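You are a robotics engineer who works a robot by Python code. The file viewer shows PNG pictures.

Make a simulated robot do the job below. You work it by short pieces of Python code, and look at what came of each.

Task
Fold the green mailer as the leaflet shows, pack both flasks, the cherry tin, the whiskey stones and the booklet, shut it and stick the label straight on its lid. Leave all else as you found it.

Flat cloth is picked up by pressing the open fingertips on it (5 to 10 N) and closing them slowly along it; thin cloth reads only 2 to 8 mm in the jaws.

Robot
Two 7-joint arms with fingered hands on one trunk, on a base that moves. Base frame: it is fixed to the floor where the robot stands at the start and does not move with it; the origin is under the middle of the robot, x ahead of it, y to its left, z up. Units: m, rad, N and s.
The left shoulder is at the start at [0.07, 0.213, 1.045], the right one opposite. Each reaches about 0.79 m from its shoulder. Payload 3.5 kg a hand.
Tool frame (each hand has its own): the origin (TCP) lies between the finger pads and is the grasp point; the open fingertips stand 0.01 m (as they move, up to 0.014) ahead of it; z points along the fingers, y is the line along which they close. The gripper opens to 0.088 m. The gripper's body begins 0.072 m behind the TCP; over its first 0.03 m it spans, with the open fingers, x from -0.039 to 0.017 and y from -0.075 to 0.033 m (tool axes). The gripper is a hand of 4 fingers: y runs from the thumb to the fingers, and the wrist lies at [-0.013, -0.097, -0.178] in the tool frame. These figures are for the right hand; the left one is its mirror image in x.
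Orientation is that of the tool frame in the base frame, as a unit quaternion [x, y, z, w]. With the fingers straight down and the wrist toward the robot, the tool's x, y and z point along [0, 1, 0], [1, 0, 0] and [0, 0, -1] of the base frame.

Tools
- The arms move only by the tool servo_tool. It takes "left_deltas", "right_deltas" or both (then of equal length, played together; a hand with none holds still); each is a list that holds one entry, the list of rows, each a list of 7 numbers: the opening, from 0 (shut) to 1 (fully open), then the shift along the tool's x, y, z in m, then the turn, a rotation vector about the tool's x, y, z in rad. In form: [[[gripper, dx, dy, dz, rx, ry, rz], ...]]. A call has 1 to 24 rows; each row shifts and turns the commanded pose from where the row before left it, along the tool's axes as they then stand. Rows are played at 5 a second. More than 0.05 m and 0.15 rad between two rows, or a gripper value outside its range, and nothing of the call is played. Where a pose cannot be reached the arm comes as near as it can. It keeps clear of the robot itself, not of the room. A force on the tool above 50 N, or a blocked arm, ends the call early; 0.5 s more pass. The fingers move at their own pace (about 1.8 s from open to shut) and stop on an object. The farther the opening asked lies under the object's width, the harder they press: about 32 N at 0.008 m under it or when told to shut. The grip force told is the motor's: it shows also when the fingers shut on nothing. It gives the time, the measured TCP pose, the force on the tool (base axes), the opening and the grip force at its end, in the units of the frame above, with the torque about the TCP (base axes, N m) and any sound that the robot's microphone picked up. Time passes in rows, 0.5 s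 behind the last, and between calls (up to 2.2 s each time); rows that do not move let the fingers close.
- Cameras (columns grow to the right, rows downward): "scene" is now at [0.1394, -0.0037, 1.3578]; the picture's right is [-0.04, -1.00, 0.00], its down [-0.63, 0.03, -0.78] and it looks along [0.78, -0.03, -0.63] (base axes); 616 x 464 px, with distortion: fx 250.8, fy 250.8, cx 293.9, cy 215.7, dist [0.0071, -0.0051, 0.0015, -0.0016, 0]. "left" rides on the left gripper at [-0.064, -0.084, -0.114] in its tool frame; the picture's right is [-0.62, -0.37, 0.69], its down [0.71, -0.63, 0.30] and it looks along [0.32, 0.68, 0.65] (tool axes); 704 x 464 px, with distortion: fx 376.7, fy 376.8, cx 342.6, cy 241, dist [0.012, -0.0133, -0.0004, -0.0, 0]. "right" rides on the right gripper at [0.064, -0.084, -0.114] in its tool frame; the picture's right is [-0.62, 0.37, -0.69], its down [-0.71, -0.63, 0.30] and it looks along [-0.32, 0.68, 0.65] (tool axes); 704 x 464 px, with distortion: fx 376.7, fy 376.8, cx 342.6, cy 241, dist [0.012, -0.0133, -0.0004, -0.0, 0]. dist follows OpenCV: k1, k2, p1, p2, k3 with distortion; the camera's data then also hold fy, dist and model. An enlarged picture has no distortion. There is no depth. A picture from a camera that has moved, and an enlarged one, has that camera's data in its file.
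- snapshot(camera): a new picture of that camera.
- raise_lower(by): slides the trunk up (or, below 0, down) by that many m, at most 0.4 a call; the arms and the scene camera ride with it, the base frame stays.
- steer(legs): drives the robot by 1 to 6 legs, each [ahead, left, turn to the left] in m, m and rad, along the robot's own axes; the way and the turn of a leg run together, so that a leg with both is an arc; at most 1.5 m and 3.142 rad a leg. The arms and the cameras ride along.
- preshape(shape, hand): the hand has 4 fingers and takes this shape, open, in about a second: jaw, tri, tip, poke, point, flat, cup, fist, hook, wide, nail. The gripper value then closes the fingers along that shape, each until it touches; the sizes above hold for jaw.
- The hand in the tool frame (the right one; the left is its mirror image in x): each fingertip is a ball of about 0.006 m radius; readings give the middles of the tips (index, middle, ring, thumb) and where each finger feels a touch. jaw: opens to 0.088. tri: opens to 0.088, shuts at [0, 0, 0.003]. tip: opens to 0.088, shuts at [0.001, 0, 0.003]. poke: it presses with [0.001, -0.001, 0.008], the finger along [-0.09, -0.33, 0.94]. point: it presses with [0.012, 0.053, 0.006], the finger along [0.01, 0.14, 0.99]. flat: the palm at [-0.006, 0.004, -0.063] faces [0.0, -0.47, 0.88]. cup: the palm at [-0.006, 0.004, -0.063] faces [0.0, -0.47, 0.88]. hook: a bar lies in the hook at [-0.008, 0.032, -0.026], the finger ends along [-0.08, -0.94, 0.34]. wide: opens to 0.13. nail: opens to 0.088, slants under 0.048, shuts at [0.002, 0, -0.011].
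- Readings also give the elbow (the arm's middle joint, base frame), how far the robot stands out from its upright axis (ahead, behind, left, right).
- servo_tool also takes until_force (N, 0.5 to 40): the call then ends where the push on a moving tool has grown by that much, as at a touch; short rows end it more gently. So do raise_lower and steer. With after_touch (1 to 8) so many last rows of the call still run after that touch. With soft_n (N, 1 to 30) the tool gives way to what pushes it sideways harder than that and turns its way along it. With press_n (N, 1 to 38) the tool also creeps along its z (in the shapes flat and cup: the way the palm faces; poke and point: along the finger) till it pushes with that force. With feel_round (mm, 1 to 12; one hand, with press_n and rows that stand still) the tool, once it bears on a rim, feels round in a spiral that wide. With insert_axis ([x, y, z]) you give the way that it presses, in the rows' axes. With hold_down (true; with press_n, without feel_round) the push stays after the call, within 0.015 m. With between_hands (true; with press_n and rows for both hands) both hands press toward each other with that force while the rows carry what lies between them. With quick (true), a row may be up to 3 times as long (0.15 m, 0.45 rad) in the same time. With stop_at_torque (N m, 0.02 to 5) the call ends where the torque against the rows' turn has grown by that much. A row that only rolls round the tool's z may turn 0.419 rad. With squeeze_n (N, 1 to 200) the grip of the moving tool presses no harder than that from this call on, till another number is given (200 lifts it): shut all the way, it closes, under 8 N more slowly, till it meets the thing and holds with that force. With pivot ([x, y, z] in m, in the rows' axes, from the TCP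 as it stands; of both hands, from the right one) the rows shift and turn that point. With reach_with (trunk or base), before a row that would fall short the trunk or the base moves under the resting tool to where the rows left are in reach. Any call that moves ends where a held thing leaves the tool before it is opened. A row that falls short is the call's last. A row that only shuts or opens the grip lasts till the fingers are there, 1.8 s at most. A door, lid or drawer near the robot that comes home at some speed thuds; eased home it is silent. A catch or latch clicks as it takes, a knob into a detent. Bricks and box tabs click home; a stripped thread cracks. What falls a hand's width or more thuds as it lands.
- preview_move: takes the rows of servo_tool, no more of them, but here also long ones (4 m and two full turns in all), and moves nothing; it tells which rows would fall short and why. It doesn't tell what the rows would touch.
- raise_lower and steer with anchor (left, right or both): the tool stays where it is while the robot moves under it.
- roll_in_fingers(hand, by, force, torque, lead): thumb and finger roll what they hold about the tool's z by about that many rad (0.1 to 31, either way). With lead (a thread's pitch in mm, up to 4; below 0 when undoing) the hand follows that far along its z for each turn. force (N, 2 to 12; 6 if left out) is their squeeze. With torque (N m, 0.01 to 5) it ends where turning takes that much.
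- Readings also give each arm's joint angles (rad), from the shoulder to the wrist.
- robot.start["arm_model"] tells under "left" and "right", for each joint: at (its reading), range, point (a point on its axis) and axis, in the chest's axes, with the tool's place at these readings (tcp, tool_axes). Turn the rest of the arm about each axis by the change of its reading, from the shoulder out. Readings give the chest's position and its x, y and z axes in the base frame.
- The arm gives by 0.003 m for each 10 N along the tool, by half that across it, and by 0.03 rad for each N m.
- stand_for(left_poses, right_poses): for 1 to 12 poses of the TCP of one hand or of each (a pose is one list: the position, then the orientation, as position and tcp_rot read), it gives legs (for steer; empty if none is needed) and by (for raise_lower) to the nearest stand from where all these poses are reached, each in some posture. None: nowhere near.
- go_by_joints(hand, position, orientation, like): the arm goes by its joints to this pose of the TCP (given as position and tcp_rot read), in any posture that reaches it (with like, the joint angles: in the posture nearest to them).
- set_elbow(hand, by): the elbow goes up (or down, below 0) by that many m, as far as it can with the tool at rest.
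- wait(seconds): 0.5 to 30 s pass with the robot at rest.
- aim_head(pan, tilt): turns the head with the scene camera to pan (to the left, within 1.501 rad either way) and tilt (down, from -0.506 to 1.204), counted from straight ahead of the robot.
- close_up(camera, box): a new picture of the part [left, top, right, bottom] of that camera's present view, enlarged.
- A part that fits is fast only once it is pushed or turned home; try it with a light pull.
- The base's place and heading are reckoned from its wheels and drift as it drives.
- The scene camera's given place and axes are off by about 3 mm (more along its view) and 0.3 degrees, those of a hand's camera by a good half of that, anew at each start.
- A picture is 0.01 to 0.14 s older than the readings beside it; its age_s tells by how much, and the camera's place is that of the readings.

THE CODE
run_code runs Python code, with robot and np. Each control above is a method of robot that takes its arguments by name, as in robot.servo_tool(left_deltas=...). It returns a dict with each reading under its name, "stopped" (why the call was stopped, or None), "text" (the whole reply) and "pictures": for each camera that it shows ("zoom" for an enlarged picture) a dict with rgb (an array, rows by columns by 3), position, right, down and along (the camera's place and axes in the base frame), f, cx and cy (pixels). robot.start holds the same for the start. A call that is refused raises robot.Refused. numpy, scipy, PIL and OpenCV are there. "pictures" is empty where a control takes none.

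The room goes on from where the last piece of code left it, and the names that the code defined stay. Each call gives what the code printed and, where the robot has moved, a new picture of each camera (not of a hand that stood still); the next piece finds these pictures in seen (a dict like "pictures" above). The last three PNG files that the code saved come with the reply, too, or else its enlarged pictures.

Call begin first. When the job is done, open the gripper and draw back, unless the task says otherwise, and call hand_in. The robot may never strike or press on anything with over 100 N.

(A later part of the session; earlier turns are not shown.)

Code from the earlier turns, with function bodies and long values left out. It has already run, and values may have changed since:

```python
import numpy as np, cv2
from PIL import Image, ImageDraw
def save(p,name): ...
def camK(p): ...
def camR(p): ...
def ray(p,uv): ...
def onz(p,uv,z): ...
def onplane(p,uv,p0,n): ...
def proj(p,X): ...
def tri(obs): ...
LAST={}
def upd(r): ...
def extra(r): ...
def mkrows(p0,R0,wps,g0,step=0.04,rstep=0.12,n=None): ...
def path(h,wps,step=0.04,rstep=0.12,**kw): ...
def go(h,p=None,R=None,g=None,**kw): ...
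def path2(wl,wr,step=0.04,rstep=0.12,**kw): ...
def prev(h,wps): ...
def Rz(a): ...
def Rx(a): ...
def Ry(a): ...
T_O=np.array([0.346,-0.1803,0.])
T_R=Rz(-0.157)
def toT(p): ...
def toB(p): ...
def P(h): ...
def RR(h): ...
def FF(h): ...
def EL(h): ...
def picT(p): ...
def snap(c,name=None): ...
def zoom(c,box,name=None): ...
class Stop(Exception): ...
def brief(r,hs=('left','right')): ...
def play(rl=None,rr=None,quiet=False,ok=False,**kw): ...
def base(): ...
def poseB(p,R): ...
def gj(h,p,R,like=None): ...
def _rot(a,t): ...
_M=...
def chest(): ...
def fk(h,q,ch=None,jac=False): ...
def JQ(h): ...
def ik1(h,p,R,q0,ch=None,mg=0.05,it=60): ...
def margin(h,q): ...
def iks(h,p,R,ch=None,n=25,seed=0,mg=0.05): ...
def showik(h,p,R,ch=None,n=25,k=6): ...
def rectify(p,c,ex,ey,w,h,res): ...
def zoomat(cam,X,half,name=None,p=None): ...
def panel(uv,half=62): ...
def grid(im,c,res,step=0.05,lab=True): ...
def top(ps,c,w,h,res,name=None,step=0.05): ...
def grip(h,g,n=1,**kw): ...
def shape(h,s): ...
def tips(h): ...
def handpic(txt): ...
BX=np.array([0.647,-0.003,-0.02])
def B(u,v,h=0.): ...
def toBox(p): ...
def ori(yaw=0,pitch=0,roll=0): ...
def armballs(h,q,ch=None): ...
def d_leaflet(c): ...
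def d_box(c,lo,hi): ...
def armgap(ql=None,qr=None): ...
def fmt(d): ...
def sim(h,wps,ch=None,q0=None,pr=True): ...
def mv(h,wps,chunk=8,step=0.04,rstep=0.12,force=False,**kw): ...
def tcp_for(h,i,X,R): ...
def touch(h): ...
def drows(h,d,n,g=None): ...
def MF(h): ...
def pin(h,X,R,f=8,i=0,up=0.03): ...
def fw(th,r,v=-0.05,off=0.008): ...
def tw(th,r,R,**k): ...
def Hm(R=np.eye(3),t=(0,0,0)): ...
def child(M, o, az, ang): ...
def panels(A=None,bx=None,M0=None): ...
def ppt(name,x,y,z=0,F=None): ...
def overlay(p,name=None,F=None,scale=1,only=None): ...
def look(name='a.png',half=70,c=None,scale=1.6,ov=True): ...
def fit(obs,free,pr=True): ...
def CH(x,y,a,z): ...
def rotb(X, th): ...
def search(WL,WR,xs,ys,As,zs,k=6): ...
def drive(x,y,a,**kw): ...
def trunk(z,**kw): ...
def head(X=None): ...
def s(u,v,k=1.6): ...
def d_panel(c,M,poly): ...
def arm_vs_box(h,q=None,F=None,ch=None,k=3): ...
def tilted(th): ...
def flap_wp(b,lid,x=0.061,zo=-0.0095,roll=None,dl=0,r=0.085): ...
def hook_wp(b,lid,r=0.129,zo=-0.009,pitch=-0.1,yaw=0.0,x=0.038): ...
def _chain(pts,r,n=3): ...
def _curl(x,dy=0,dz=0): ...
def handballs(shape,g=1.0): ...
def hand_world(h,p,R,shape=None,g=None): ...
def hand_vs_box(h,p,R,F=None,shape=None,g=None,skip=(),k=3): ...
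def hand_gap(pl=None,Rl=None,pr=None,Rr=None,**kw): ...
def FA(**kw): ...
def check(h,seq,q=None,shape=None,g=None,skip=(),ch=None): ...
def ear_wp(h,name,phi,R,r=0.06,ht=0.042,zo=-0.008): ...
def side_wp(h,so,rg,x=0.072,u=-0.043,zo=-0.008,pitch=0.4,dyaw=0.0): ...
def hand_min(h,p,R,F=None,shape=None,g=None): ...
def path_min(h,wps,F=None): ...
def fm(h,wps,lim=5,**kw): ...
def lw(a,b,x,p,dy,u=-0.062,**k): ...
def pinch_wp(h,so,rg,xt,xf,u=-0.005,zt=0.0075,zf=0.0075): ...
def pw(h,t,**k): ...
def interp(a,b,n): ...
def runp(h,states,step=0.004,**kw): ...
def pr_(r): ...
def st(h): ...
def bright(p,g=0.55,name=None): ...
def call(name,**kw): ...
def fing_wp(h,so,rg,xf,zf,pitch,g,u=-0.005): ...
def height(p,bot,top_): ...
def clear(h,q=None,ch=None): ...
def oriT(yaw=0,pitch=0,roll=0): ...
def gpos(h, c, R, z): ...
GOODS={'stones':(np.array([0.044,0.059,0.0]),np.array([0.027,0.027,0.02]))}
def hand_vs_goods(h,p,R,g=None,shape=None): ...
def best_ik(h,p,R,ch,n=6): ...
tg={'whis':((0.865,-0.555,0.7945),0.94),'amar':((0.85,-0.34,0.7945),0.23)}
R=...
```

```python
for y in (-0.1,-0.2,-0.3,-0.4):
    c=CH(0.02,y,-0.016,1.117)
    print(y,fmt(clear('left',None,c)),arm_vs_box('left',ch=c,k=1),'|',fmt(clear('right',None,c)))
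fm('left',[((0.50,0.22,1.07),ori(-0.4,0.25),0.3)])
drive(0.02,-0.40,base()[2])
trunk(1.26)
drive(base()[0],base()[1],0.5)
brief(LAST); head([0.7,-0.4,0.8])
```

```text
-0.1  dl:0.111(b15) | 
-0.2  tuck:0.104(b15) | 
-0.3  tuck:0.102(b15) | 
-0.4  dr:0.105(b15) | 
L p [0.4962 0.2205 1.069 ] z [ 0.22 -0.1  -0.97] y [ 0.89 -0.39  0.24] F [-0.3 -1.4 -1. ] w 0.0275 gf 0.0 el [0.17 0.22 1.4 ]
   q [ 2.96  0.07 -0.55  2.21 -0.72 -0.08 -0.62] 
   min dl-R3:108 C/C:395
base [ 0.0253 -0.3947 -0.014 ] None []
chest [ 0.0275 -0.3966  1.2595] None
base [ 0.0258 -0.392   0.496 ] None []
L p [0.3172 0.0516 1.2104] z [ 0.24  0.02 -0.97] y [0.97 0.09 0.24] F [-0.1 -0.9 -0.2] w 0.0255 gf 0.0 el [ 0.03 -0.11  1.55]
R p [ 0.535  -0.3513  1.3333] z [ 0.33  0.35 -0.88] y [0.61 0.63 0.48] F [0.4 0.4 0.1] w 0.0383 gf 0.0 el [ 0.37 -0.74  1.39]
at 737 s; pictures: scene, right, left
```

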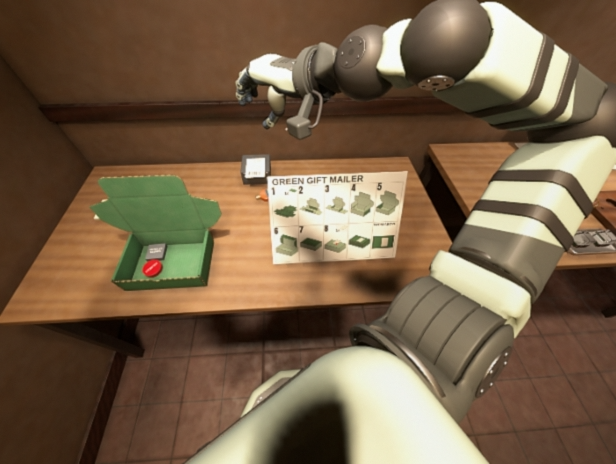

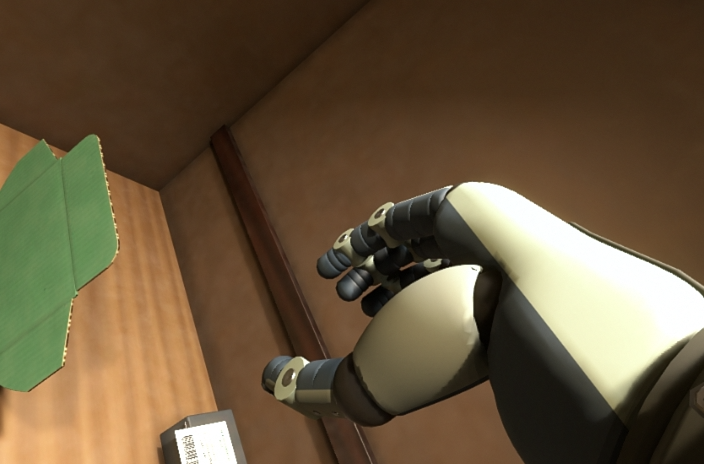

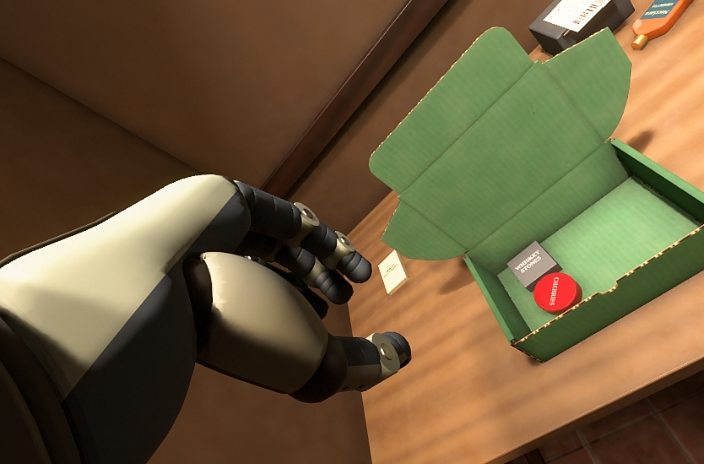

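```python
t0=LAST['t']; drive(0.24,-0.40,base()[2]); print(LAST['t']-t0)
t0=LAST['t']; drive(0.33,-0.40,base()[2]); print(LAST['t']-t0)
brief(LAST); head([0.85,-0.45,0.8])
print(clear('right'),arm_vs_box('left'))
```

```text
base [ 0.2373 -0.4032  0.49  ] None []
2.3999999999999773
base [ 0.3312 -0.3985  0.499 ] None []
1.6999999999999318
L p [0.6257 0.0491 1.2094] z [ 0.24  0.02 -0.97] y [0.97 0.09 0.24] F [-0.4 -0.5  0.5] w 0.0255 gf 0.1 el [ 0.34 -0.11  1.54]
R p [ 0.8439 -0.3557  1.3324] z [ 0.33  0.35 -0.88] y [0.61 0.63 0.48] F [ 0.4 -0.6  0.1] w 0.0383 gf 0.0 el [ 0.68 -0.75  1.39]
{'wall': np.float64(0.840991478556323), 'leaf': np.float64(0.2179354929775637), 'table': np.float64(0.41245242481203187), 'disp': np.float64(0.5140934044601031), 'back': np.float64(0.22239936738300695)} tuck:0.160(b15) lid:0.231(b15) dl:0.243(b15)
at 742 s; pictures: scene, right, left
```

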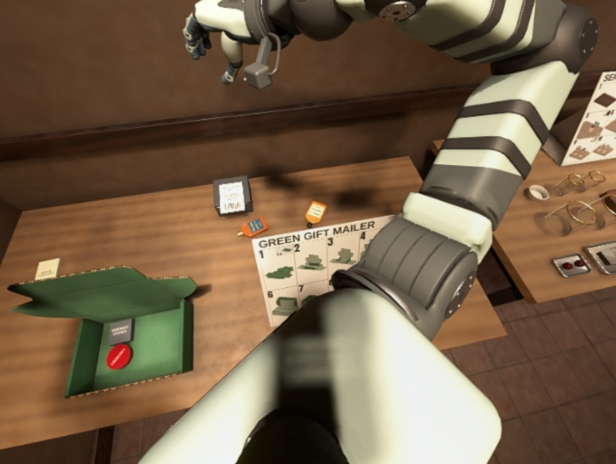

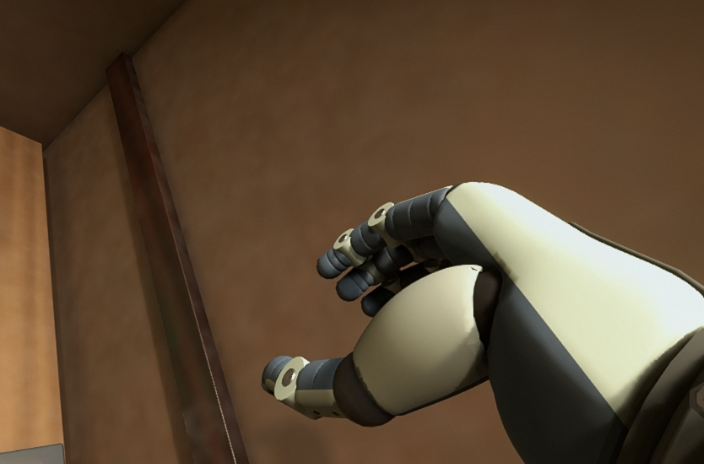

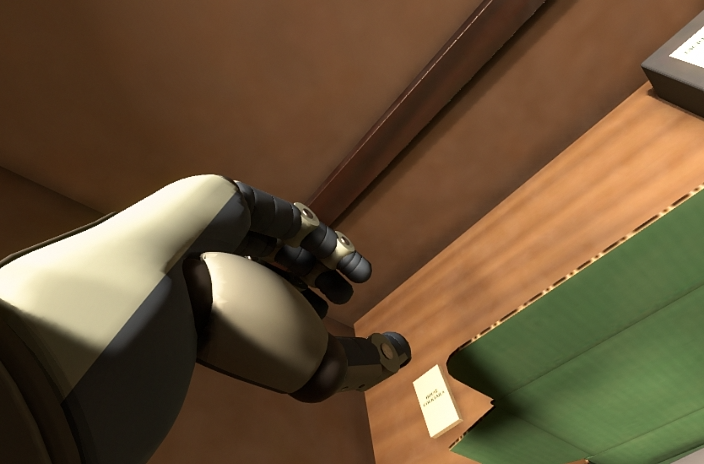

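```python
ps=snap('scene'); z=zoomat('scene',[0.76,-0.44,0.8],85,p=ps)
im=Image.fromarray(z['rgb']).resize((1232,924),Image.BICUBIC); d=ImageDraw.Draw(im)
for X in [(0.535,-0.335,0.78),(0.702,-0.335,1.0585),(0.702,-0.55,1.0585),(0.716,-0.335,0.78)]:
    u,v=(proj(z,np.array(X))+0.5)*2-0.5; d.ellipse([u-4,v-4,u+4,v+4],outline=(255,0,255))
im.save('a.png')
z2=zoomat('scene',[0.87,-0.44,0.8],50,p=ps)
top(z2,[0.88,-0.42,0.799],0.44,0.24,0.0004,'b.png',step=0.02)
```

```text
at 742 s; pictures: a.png, b.png
```

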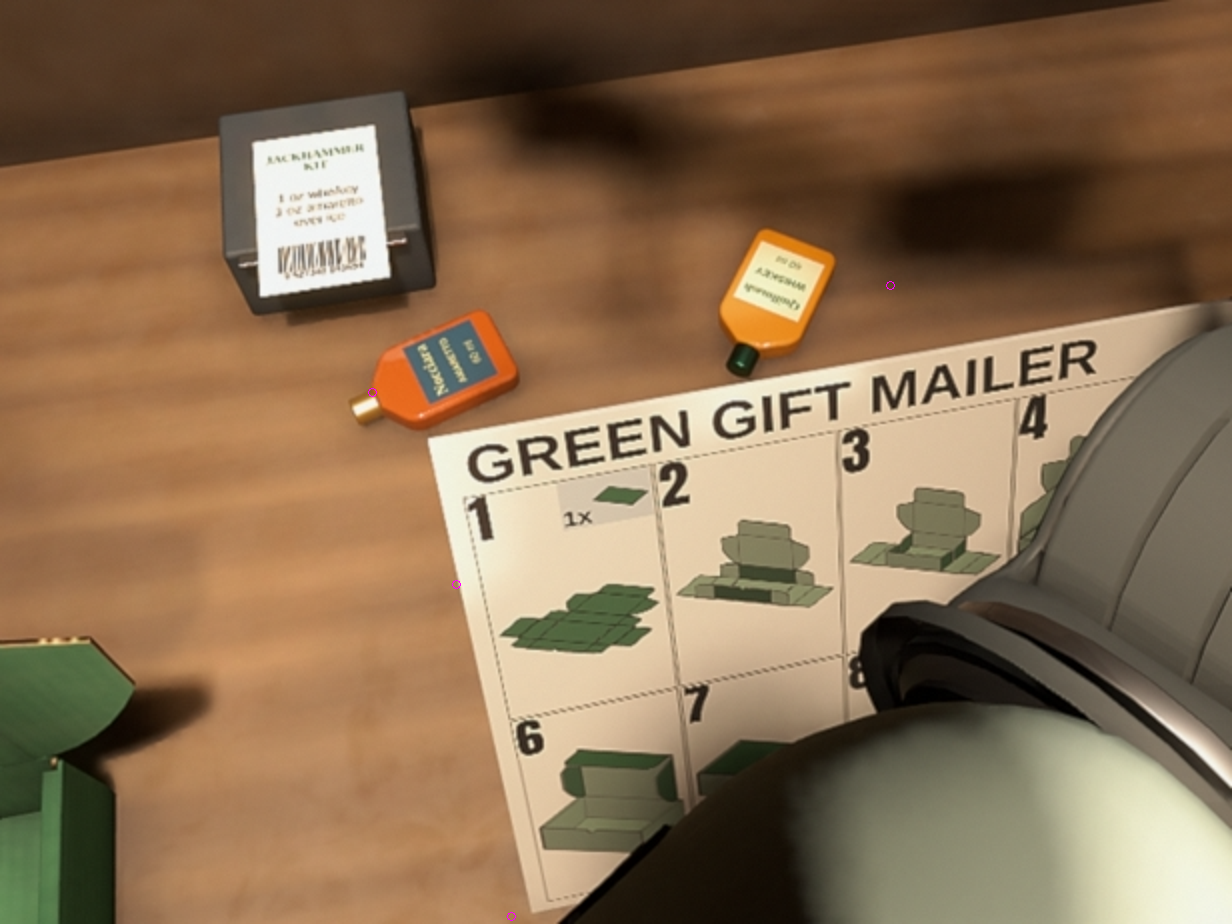

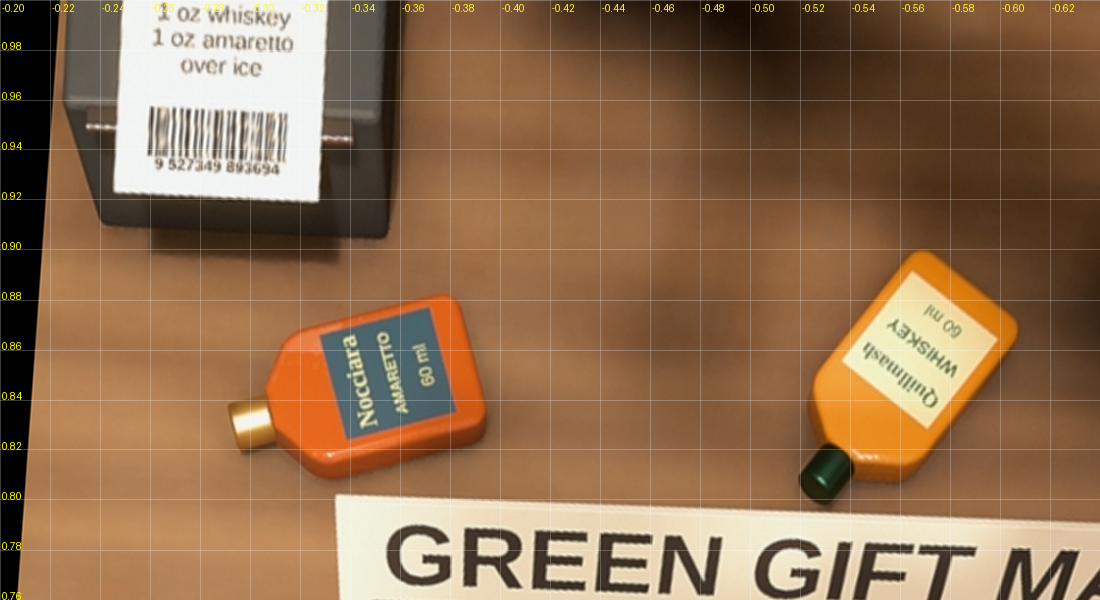

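```python
Rw=oriT(0.902,0,0.1)
w=[((0.89,-0.50,1.18),oriT(0.85,0.2,0.05),0.9),((0.89,-0.56,1.05),Rw,0.9)]
sim('right',w); mv('right',w,chunk=4,squeeze_n=12)
sim('right',[((0.87,-0.56,0.9),Rw,None),((0.852,-0.563,0.85),Rw,None),((0.852,-0.563,0.795),Rw,None)])
```

```text
right sim err 0.000 mg 0.26  q [ 2.43  1.68  0.91  1.89  1.15 -0.16 -1.65] el [ 0.64 -0.81  1.24]
R p [ 0.8902 -0.56    1.0529] z [-0.08  0.06 -1.  ] y [ 0.62  0.79 -0.  ] F [-0.9 -0.7  0.2] w 0.081 gf 0.1 el [ 0.64 -0.81  1.24]
   q [ 2.45  1.67  0.89  1.9   1.15 -0.16 -1.65] 
right sim err 0.000 mg 0.43 leaf 0.024 table 0.043 q [ 1.62  1.21  0.31  1.64 -0.28 -0.06 -1.56] el [ 0.72 -0.74  1.24]
at 747 s; pictures: scene, right
```

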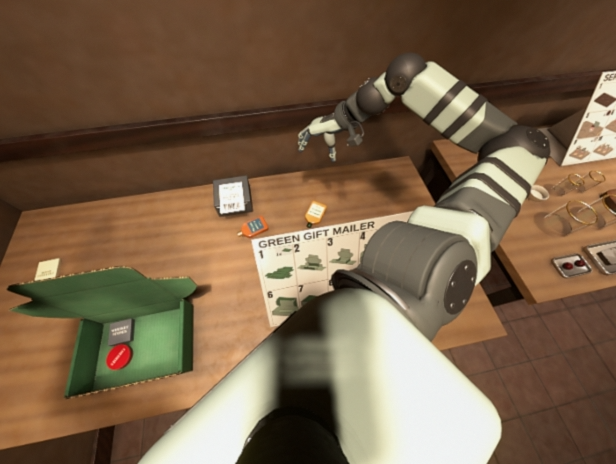

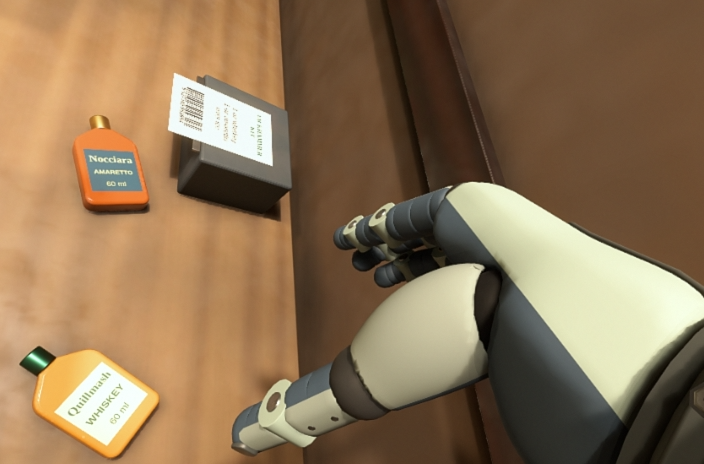

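```python
r=call('set_elbow',hand='right',by=0.25); brief(r,['right']); print(JQ('right').round(2))
sim('right',[((0.87,-0.56,0.9),Rw,None),((0.852,-0.563,0.85),Rw,None),((0.852,-0.563,0.795),Rw,None)])
mv('right',[((0.875,-0.562,0.92),Rw,None),((0.855,-0.563,0.86),Rw,None)],chunk=2,step=0.03)
pr=snap('right'); top(pr,[0.852,-0.563,0.799],0.16,0.16,0.0002,'a.png',step=0.01)
```

```text
R p [ 0.8902 -0.5597  1.0534] z [-0.08  0.06 -1.  ] y [ 0.62  0.79 -0.  ] F [0.3 0.1 0.2] w 0.081 gf 0.0 el [ 0.64 -0.81  1.3 ]
[ 0.55  1.74  2.56  1.93  0.85 -0.26 -1.54]
right sim err 0.000 mg 0.13 leaf -0.004 table 0.044 q [ 0.28  1.39  2.08  1.65  0.22 -0.06 -1.88] el [ 0.66 -0.79  1.19]
R p [ 0.856  -0.5626  0.8586] z [-0.08  0.06 -1.  ] y [ 0.62  0.78 -0.  ] F [ 0.6  0.7 -0.1] w 0.081 gf 0.1 el [ 0.66 -0.8   1.23]
   q [ 0.51  1.55  1.95  1.82  0.29 -0.05 -1.77] leaf 0.040
at 754 s; pictures: scene, right, a.png
```

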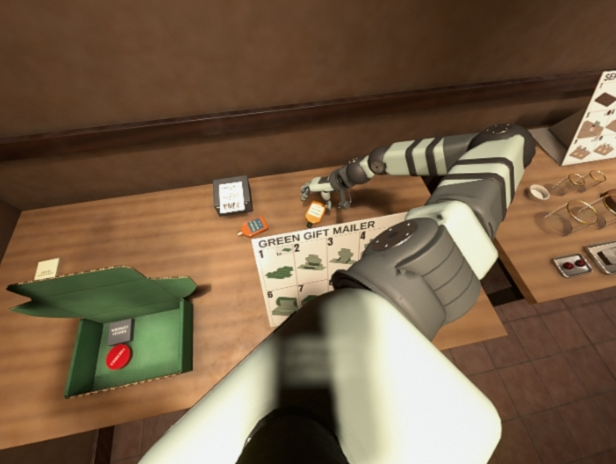

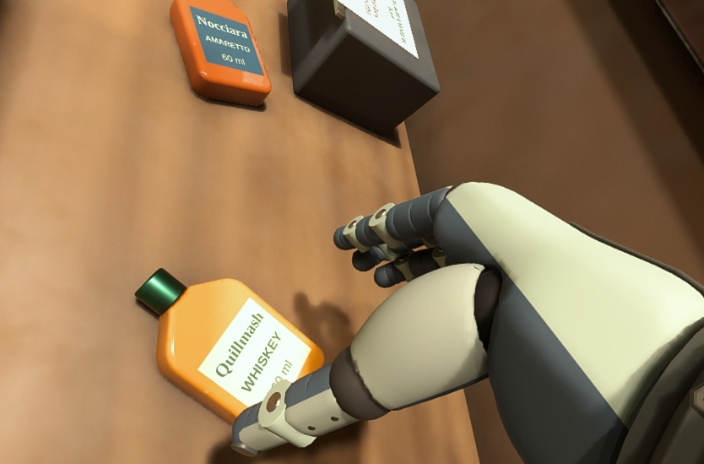

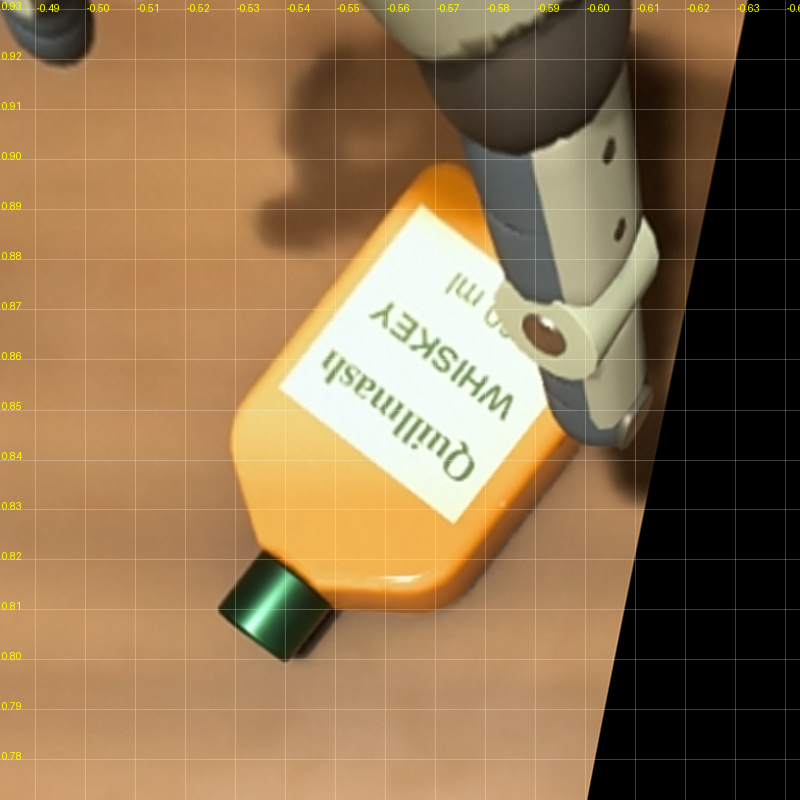

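```python
def swing(h,n=40,d=0.06,sg=1):
    q=JQ(h).copy(); p,R,_=fk(h,q); out=[]; v0=None
    for i in range(n):
        _,_,pts,J=fk(h,q,None,True); v=np.linalg.svd(J)[2][-1]
        if v0 is None:
            dz=fk(h,q+v*0.01)[2][3][2]-pts[3][2]; v=v*np.sign(dz)*sg
        elif v@v0<0: v=-v
        v0=v; q,e=ik1(h,p,R,q+v*d/np.abs(v).max(),None,0.0)
        out.append((q.copy(),fk(h,q)[2][3],e))
    return out
for q,el,e in swing('right',40,0.08)[::2]: print(q.round(2),el.round(3),'%.0f'%(e*1000),'leaf %.3f'%clear('right',q)['leaf'])
```

```text
[ 0.59  1.55  1.87  1.82  0.29 -0.05 -1.77] [ 0.656 -0.802  1.234] 0 leaf 0.040
[ 0.74  1.55  1.71  1.82  0.28 -0.05 -1.77] [ 0.656 -0.801  1.235] 0 leaf 0.040
[ 0.9   1.55  1.55  1.82  0.28 -0.05 -1.77] [ 0.657 -0.801  1.235] 0 leaf 0.041
[ 1.06  1.55  1.39  1.82  0.28 -0.05 -1.77] [ 0.657 -0.801  1.236] 0 leaf 0.041
[ 1.21  1.55  1.23  1.82  0.27 -0.05 -1.76] [ 0.658 -0.801  1.237] 0 leaf 0.041
[ 1.37  1.55  1.07  1.83  0.27 -0.05 -1.76] [ 0.658 -0.8    1.237] 0 leaf 0.041
[ 1.52  1.55  0.91  1.83  0.26 -0.05 -1.76] [ 0.659 -0.8    1.238] 0 leaf 0.041
[ 1.68  1.54  0.75  1.83  0.25 -0.05 -1.75] [ 0.66  -0.8    1.239] 0 leaf 0.042
[ 1.83  1.54  0.59  1.83  0.24 -0.05 -1.75] [ 0.661 -0.799  1.241] 0 leaf 0.042
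[ 1.98  1.53  0.43  1.83  0.23 -0.06 -1.74] [ 0.663 -0.798  1.243] 0 leaf 0.042
[ 2.12  1.51  0.27  1.83  0.2  -0.06 -1.73] [ 0.666 -0.796  1.247] 0 leaf 0.043
[ 2.22  1.46  0.11  1.83  0.14 -0.06 -1.69] [ 0.673 -0.791  1.256] 0 leaf 0.045
[ 2.25  1.36 -0.03  1.83 -0.   -0.07 -1.62] [ 0.689 -0.777  1.274] 0 leaf 0.050
[ 2.21  1.24 -0.12  1.83 -0.16 -0.06 -1.54] [ 0.708 -0.757  1.29 ] 0 leaf 0.050
[ 2.16  1.12 -0.2   1.82 -0.32 -0.04 -1.46] [ 0.725 -0.734  1.303] 0 leaf 0.050
[ 2.1   1.   -0.28  1.81 -0.48 -0.02 -1.37] [ 0.742 -0.708  1.31 ] 0 leaf 0.052
[ 2.03  0.88 -0.36  1.8  -0.64  0.02 -1.29] [ 0.757 -0.679  1.313] 0 leaf 0.054
[ 1.96  0.77 -0.44  1.78 -0.8   0.07 -1.21] [ 0.77  -0.648  1.31 ] 0 leaf 0.057
[ 1.88  0.65 -0.53  1.76 -0.96  0.13 -1.13] [ 0.78  -0.617  1.301] 0 leaf 0.062
[ 1.79  0.54 -0.63  1.74 -1.12  0.21 -1.06] [ 0.787 -0.585  1.287] 0 leaf 0.066
at 754 s; pictures: none, as the robot has not moved
```

```python
r=call('set_elbow',hand='right',by=0.07); brief(r,['right']); print(JQ('right').round(2),fmt(clear('right')))
sim('right',[((0.852,-0.564,0.83),Rw,None),((0.852,-0.564,0.795),Rw,None)])
```

```text
R p [ 0.856  -0.5618  0.8593] z [-0.08  0.06 -1.  ] y [ 0.62  0.78 -0.  ] F [-0.3 -0.1  0.8] w 0.081 gf 0.0 el [ 0.72 -0.74  1.3 ]
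[ 2.17  1.15 -0.18  1.82 -0.29 -0.05 -1.48] leaf 0.051
right sim err 0.000 mg 0.77 leaf 0.030 table 0.045 q [ 1.68  1.13  0.15  1.63 -0.4  -0.04 -1.48] el [ 0.74 -0.72  1.24]
at 757 s; pictures: scene
```

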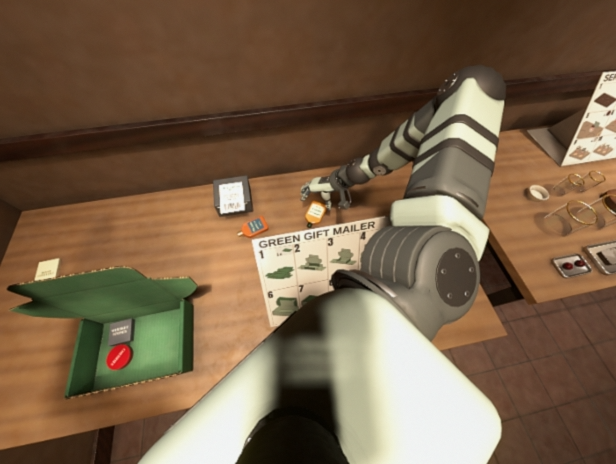

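```python
r=call('set_elbow',hand='right',by=0.02); print(EL('right'),fmt(clear('right')))
Rw=oriT(0.911,0,0.1)
mv('right',[((0.852,-0.5647,0.82),Rw,None)],chunk=2,step=0.02)
go('right',(0.852,-0.5647,0.7945),Rw,step=0.008,until_force=4); print(fmt(clear('right')))
print(tips('right'))
grip('right',0,squeeze_n=14); print(touch('right')); print(tips('right'))
go('right',P('right')+[0.003,0,0.04],step=0.012)
call('wait',seconds=0.6); print(MF('right'),LAST['right_grip_width'],fmt(clear('right')))
```

```text
[ 0.7339 -0.7179  1.3047] leaf 0.052
R p [ 0.8521 -0.5656  0.8183] z [-0.08  0.06 -0.99] y [ 0.62  0.79 -0.  ] F [-1.  -0.4  0.9] w 0.081 gf 0.0 el [ 0.74 -0.72  1.27]
   q [ 1.86  1.07 -0.07  1.7  -0.46 -0.03 -1.43] leaf 0.040 table 0.069
R p [ 0.8514 -0.5647  0.7951] z [-0.07  0.06 -1.  ] y [0.61 0.79 0.01] F [ 0.4 -0.   1.1] w 0.081 gf 0.1 el [ 0.75 -0.71  1.25]
leaf 0.032 table 0.045
[[ 0.875  -0.5257  0.7918]
 [ 0.8868 -0.5334  0.7902]
 [ 0.8975 -0.5414  0.7932]
 [ 0.8232 -0.6011  0.7915]]
R p [ 0.8513 -0.5645  0.7952] z [-0.08  0.07 -0.99] y [0.61 0.79 0.01] F [-0.2 -0.6  0.1] w 0.0561 gf 0.0 el [ 0.75 -0.71  1.25]
[[0.005, 0.026, 0.0037], None, None, [0.0003, -0.03, 0.0022]]
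[[ 0.8663 -0.5357  0.7919]
 [ 0.8771 -0.5452  0.7913]
 [ 0.8895 -0.5529  0.7926]
 [ 0.8296 -0.5932  0.7925]]
R p [ 0.8535 -0.5651  0.8351] z [-0.08  0.07 -0.99] y [0.61 0.79 0.01] F [-0.3 -0.2 -1.9] w 0.0519 gf 14.3 el [ 0.74 -0.72  1.29]
[-0.1617 -0.0661 -0.74  ] 0.0519 leaf 0.044
at 764 s; pictures: scene, right
```

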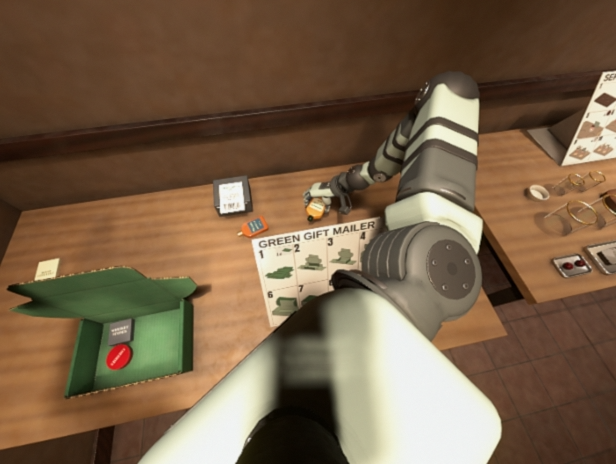

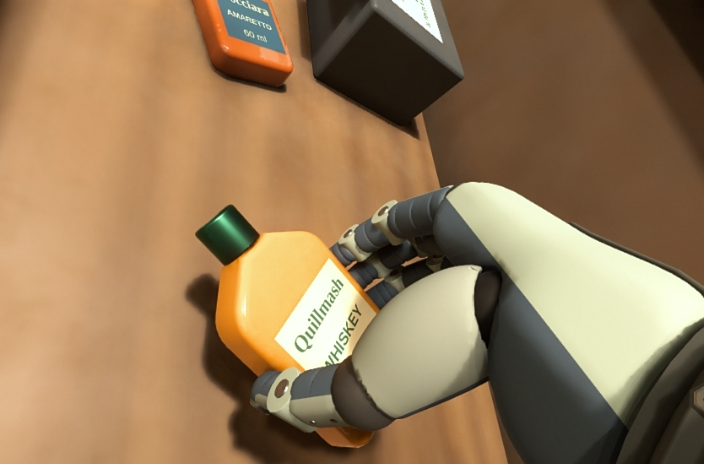

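```python
print(touch('right'))
w=[((0.88,-0.56,0.92),Rw,None),((0.90,-0.54,1.10),oriT(0.85,0.1,0.1),None),((0.87,-0.40,1.2),oriT(0.7,0.3,0.1),None)]
sim('right',w); print(prev('right',w))
mv('right',w,chunk=4,step=0.035); print(touch('right'))
```

```text
[[0.0052, 0.0273, 0.0042], [-0.0096, 0.0261, 0.0028], [-0.0226, 0.0266, 0.0002], [0.0, -0.0286, 0.0035]]
right sim err 0.000 mg 0.02 leaf 0.058 q [ 2.95  0.04 -0.54  2.29 -0.68  0.1  -0.45] el [ 0.58 -0.54  1.54]
every row is in reach
right fingertips at the last pose, as now bent (base frame): [[1.168, -0.691, 1.205], [1.174, -0.704, 1.205], [1.18, -0.716, 1.206], [1.116, -0.724, 1.187]]
R p [ 0.8684 -0.3953  1.2008] z [ 0.17  0.26 -0.95] y [0.75 0.59 0.29] F [ 0.  -0.3 -1.2] w 0.0518 gf 14.5 el [ 0.58 -0.48  1.53]
   q [ 2.82 -0.15 -0.71  2.28 -0.95  0.14 -0.4 ] 
[[0.0048, 0.0262, 0.0039], [-0.0098, 0.0256, 0.0036], [-0.0233, 0.0257, 0.0013], [0.0, -0.0287, 0.0029]]
at 769 s; pictures: scene, right
```

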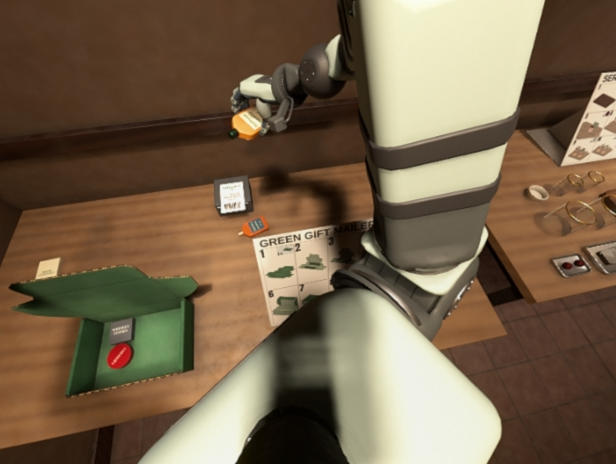

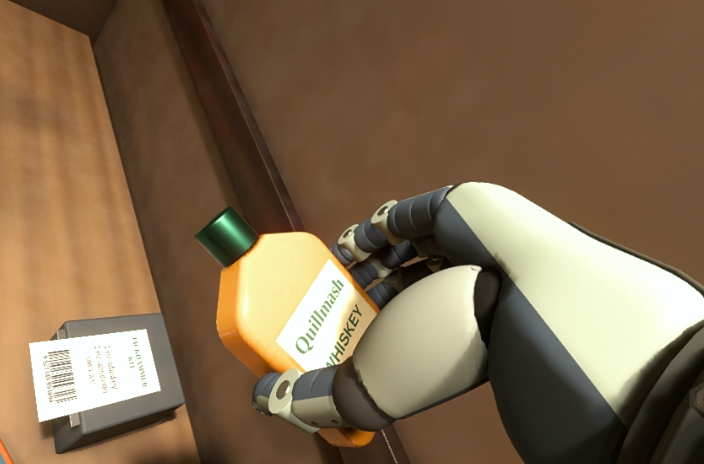

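```python
drive(0.06,-0.39,0.0); drive(0.06,-0.12,0.0); brief(LAST); print(touch('right'))
head(); z=look('a.png',half=50)
```

```text
base [ 0.0582 -0.3911 -0.002 ] None []
base [ 0.0618 -0.1235  0.001 ] None []
L p [0.5296 0.13   1.2115] z [ 0.22 -0.1  -0.97] y [ 0.89 -0.38  0.24] F [ 0.5  0.5 -0.2] w 0.0255 gf 0.0 el [0.21 0.13 1.54]
R p [ 0.5332 -0.3807  1.2004] z [ 0.27  0.15 -0.95] y [0.94 0.16 0.29] F [-0.   0.1 -0.3] w 0.0502 gf 13.1 el [ 0.24 -0.31  1.53]
[[0.0051, 0.0269, 0.0041], [-0.0099, 0.0269, 0.0032], [-0.0227, 0.0255, -0.0008], [-0.001, -0.0293, 0.0034]]
at 776 s; pictures: scene, right, left, a.png
```

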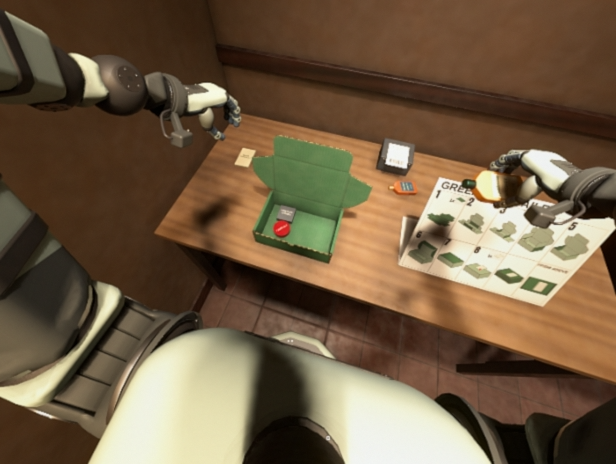

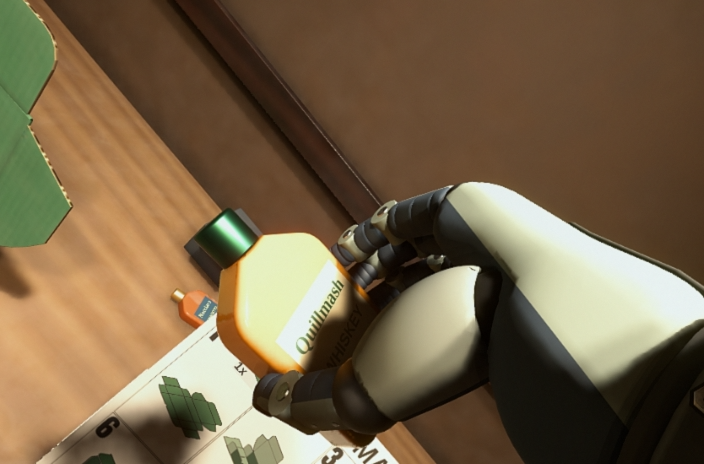

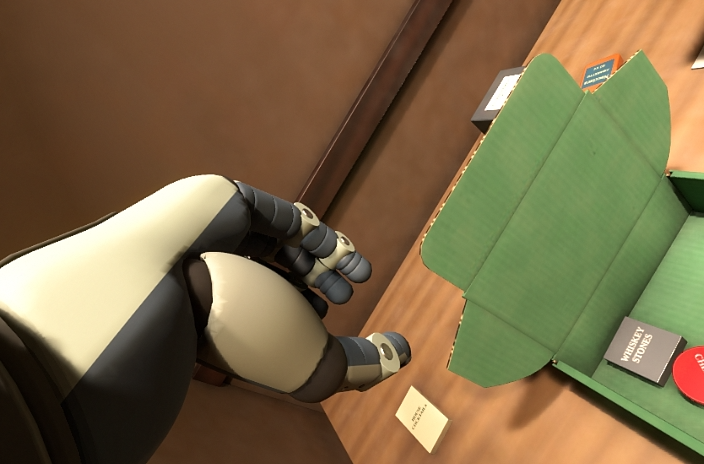

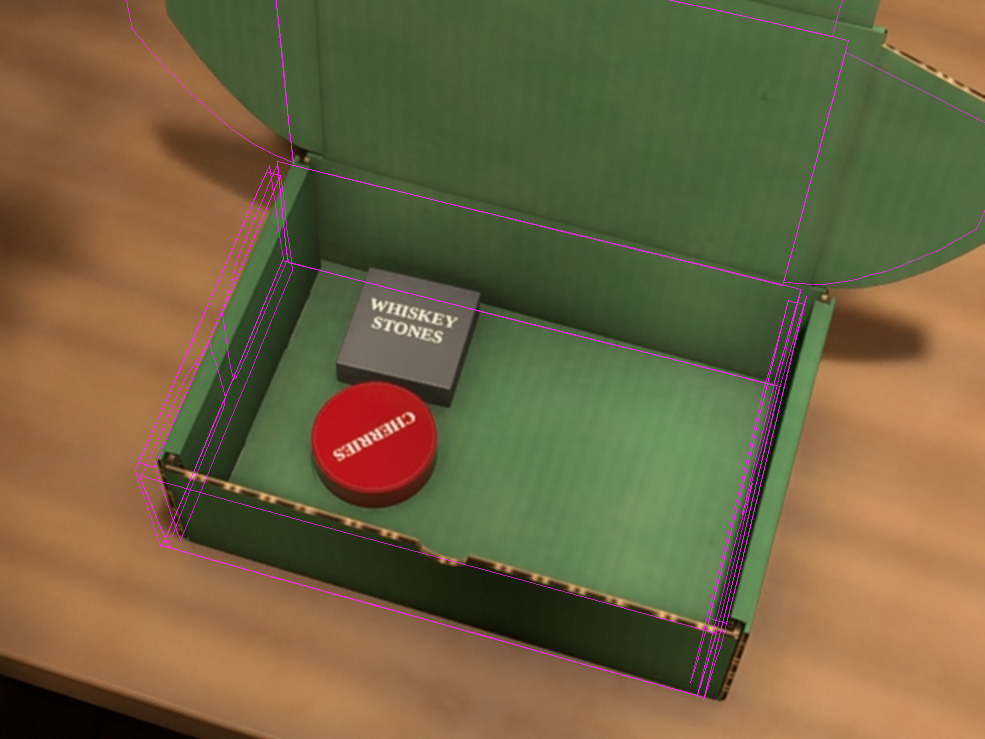

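```python
src='''
def base():
    x,y,a=LAST['robot x, y, heading']; p=toT([x,y,0]); return np.array([p[0],p[1],a-np.arctan2(T_R[1,0],T_R[0,0])])
def reanchor(obs):
    global T_O,T_R
    old=BX.copy(); fit(obs,['x','y','yaw']); new=BX.copy(); BX[:]=old
    R2=T_R@Rz(new[2]-old[2]); pb=toB([new[0],new[1],0]); T_R=R2; T_O=pb-R2@np.array([old[0],old[1],0]); print('drift',new-old,'base',base())
'''
open('lib18.py','w').write(src); exec(src)
reanchor([(z,s(186,540),'base',(-.0805,.125)),(z,s(724,698),'base',(-.0805,-.125)),(z,s(322,158),'b',(.078,.114)),(z,s(808,287),'b',(.078,-.114))])
z=look('a.png',half=50)
```

```text
BX [ 0.5633 -0.0133 -0.037 ] {} res mm [0.9 0.1 1.1 0.5]
drift [ 0.0043 -0.0099 -0.017 ] base [ 0.0595 -0.1218  0.018 ]
at 776 s; pictures: a.png
```

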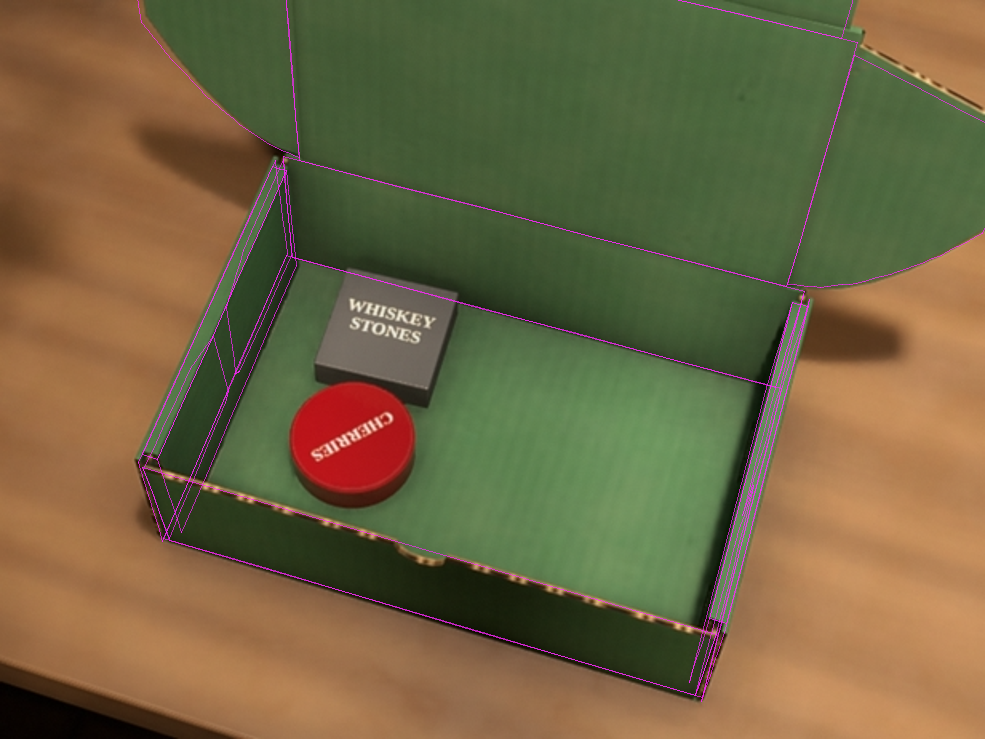

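```python
fm('left',[((0.52,0.23,1.19),None,None)])
R=ori(0,0,0.1)
w=[((0.52,-0.22,1.08),ori(0.05,0.1,0.1),None),(B(0.0,-0.05,0.16),R,None),(B(0.012,-0.048,0.09),R,None),(B(0.018,-0.047,0.045),R,None)]
sim('right',w); fm('right',w); print(touch('right'))
z=look('a.png',half=45,ov=False); print(toBox(P('right')),hand_vs_box('right',B(0.018,-0.047,0.014),R,g=0.76))
```

```text
L p [0.5203 0.229  1.1928] z [ 0.23 -0.1  -0.97] y [ 0.9  -0.36  0.25] F [-0.3 -0.5 -0.5] w 0.0255 gf 0.1 el [0.24 0.17 1.52]
   q [ 2.8   0.18 -0.82  2.04 -0.97 -0.16 -0.74] 
   min tuck-M8:169 C/C:436
right sim err 0.000 mg 0.02 table 0.078 q [ 1.63 -0.38  0.5   1.28  0.6   0.34  0.31] el [ 0.4  -0.2   1.25]
right hand would fall short: row 1 (row 1: the arm would meet the robot's body; short by 0.011 m and 0.017 rad; another posture of the arm reaches the last pose; with reach_with the robot looks for a place from which the rows are in reach)
right fingertips at the last pose, as now bent (base frame): [[0.939, -0.332, 0.824], [0.936, -0.348, 0.823], [0.932, -0.362, 0.825], [0.876, -0.325, 0.824]]
Traceback (most recent call last):
  File "code141", line 4, in <module>
    sim('right',w); fm('right',w); print(touch('right'))
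                    ~~^^^^^^^^^^^
Stop: preview
at 778 s; pictures: scene, left
```

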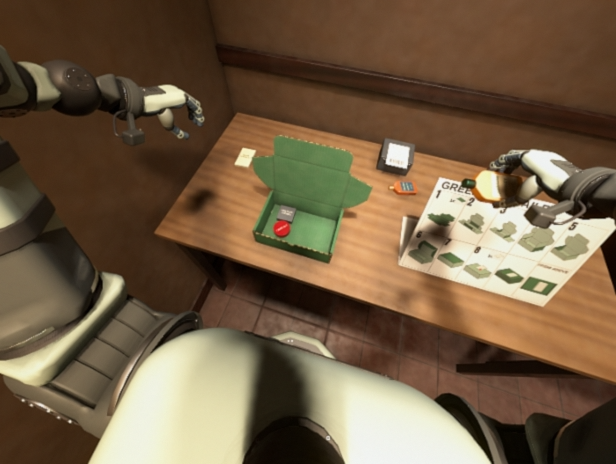

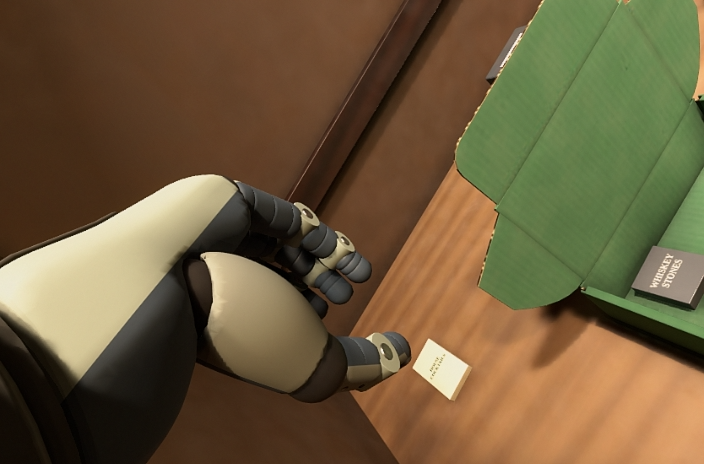

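```python
fm('left',[((0.52,0.17,1.19),None,None)])
trunk(1.16); drive(0.02,-0.03,0.0); brief(LAST)
R=ori(0,0,0.1)
w=[((0.50,-0.22,1.0),ori(0.05,0.1,0.1),None),(B(-0.01,-0.05,0.16),R,None),(B(0.012,-0.048,0.09),R,None),(B(0.018,-0.047,0.045),R,None)]
sim('right',w); print(prev('right',w)); head(); z=look('a.png',half=50)
```

```text
L p [0.5191 0.1685 1.1897] z [ 0.23 -0.09 -0.97] y [ 0.9  -0.37  0.25] F [ 0.6 -0.1  0.7] w 0.0255 gf 0.1 el [0.23 0.12 1.54]
   q [ 2.83  0.04 -0.72  2.19 -0.93 -0.04 -0.69] 
   min tuck-M6:165 C/C:452
chest [ 0.0578 -0.1202  1.1617] None
base [ 0.0197 -0.0339 -0.006 ] None []
L p [0.4861 0.2509 1.0906] z [ 0.22 -0.1  -0.97] y [ 0.89 -0.38  0.25] F [0.3 0.1 0. ] w 0.0255 gf 0.0 el [0.2  0.21 1.43]
R p [ 0.4924 -0.2849  1.1017] z [ 0.27  0.15 -0.95] y [0.94 0.16 0.29] F [ 0.2 -0.3 -0.8] w 0.0497 gf 13.5 el [ 0.2  -0.22  1.44]
right sim err 0.000 mg 0.02 table 0.078 q [ 2.05 -0.38  0.2   1.61  0.21  0.22  0.46] el [ 0.34 -0.13  1.26]
every row is in reach
right fingertips at the last pose, as now bent (base frame): [[0.939, -0.333, 0.824], [0.936, -0.347, 0.823], [0.933, -0.361, 0.825], [0.875, -0.326, 0.825]]
at 784 s; pictures: scene, right, left, a.png
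```

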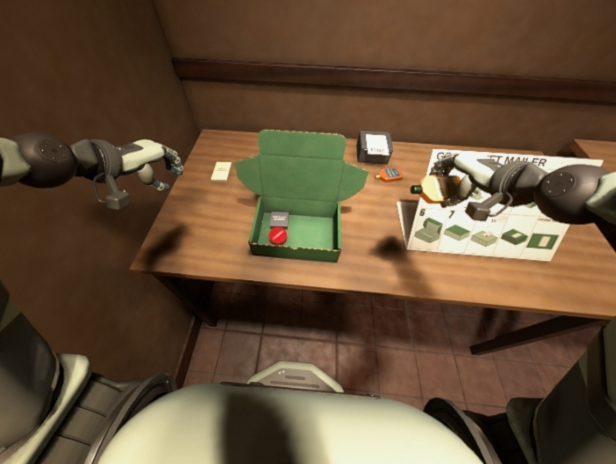

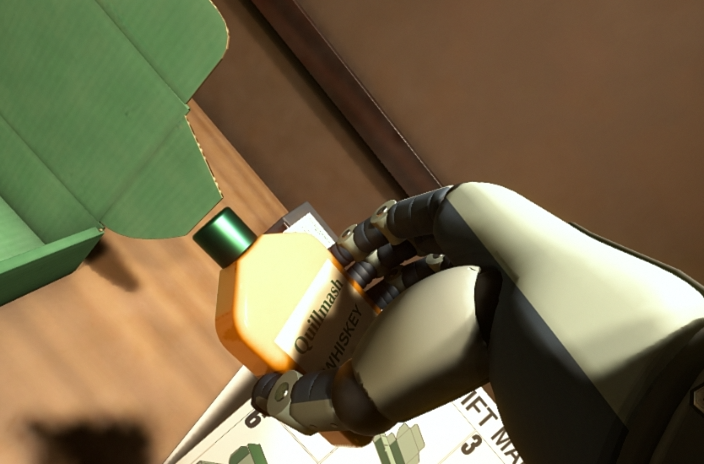

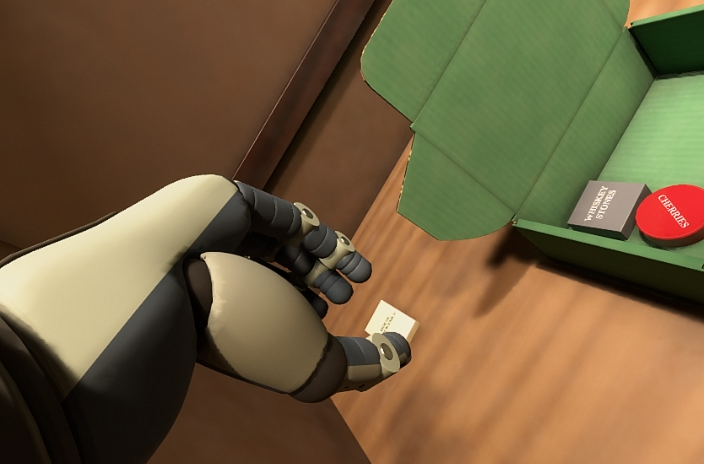

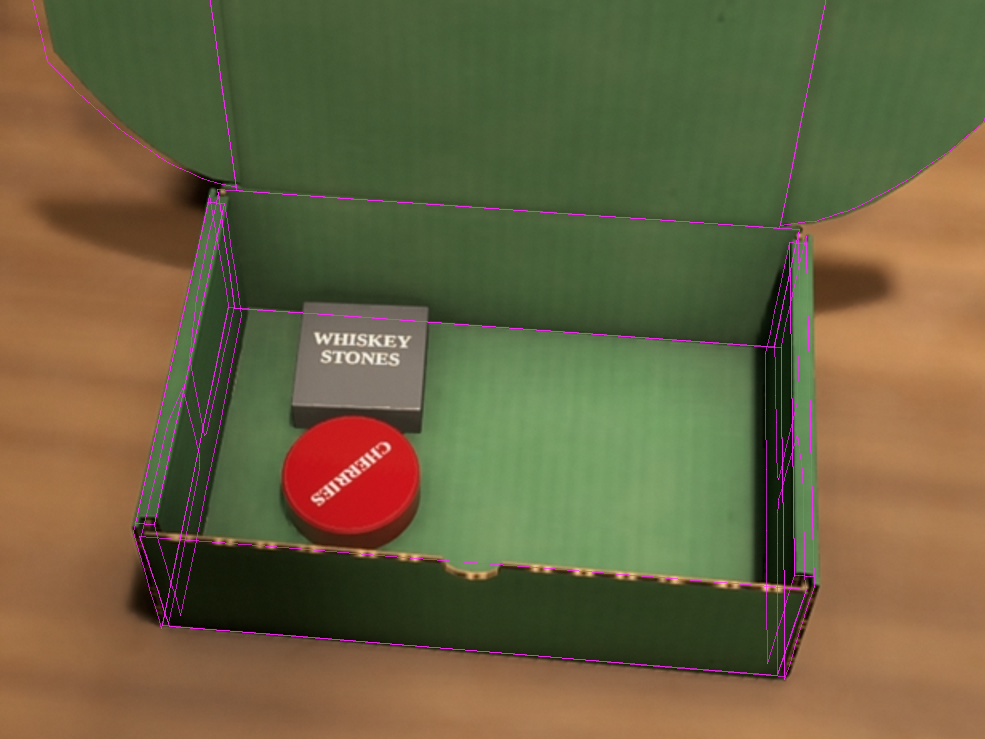

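```python
fm('right',w); print(touch('right'))
z=look('a.png',half=45,ov=False); print(toBox(P('right')),hand_vs_box('right',B(0.018,-0.047,0.014),R,g=0.76), armgap())
```

```text
R p [ 0.5746 -0.0532  0.8271] z [ 0.   0.1 -1. ] y [ 1.   -0.02 -0.  ] F [ 0.9  0.2 -0.9] w 0.05 gf 13.6 el [ 0.36 -0.18  1.26]
   q [ 2.   -0.19  0.42  1.61  0.39  0.27  0.27] table 0.078
   min b-M3:29 I8/C:216
[[0.0055, 0.0267, 0.0042], [-0.0091, 0.0262, 0.003], [-0.0229, 0.0258, 0.0], [0.0, -0.0295, 0.0032]]
[ 0.0165 -0.0494  0.0441] base-Itip:6 b-M3:8 lid-R2:24 0.27619354914061733
at 788 s; pictures: scene, right, a.png
```

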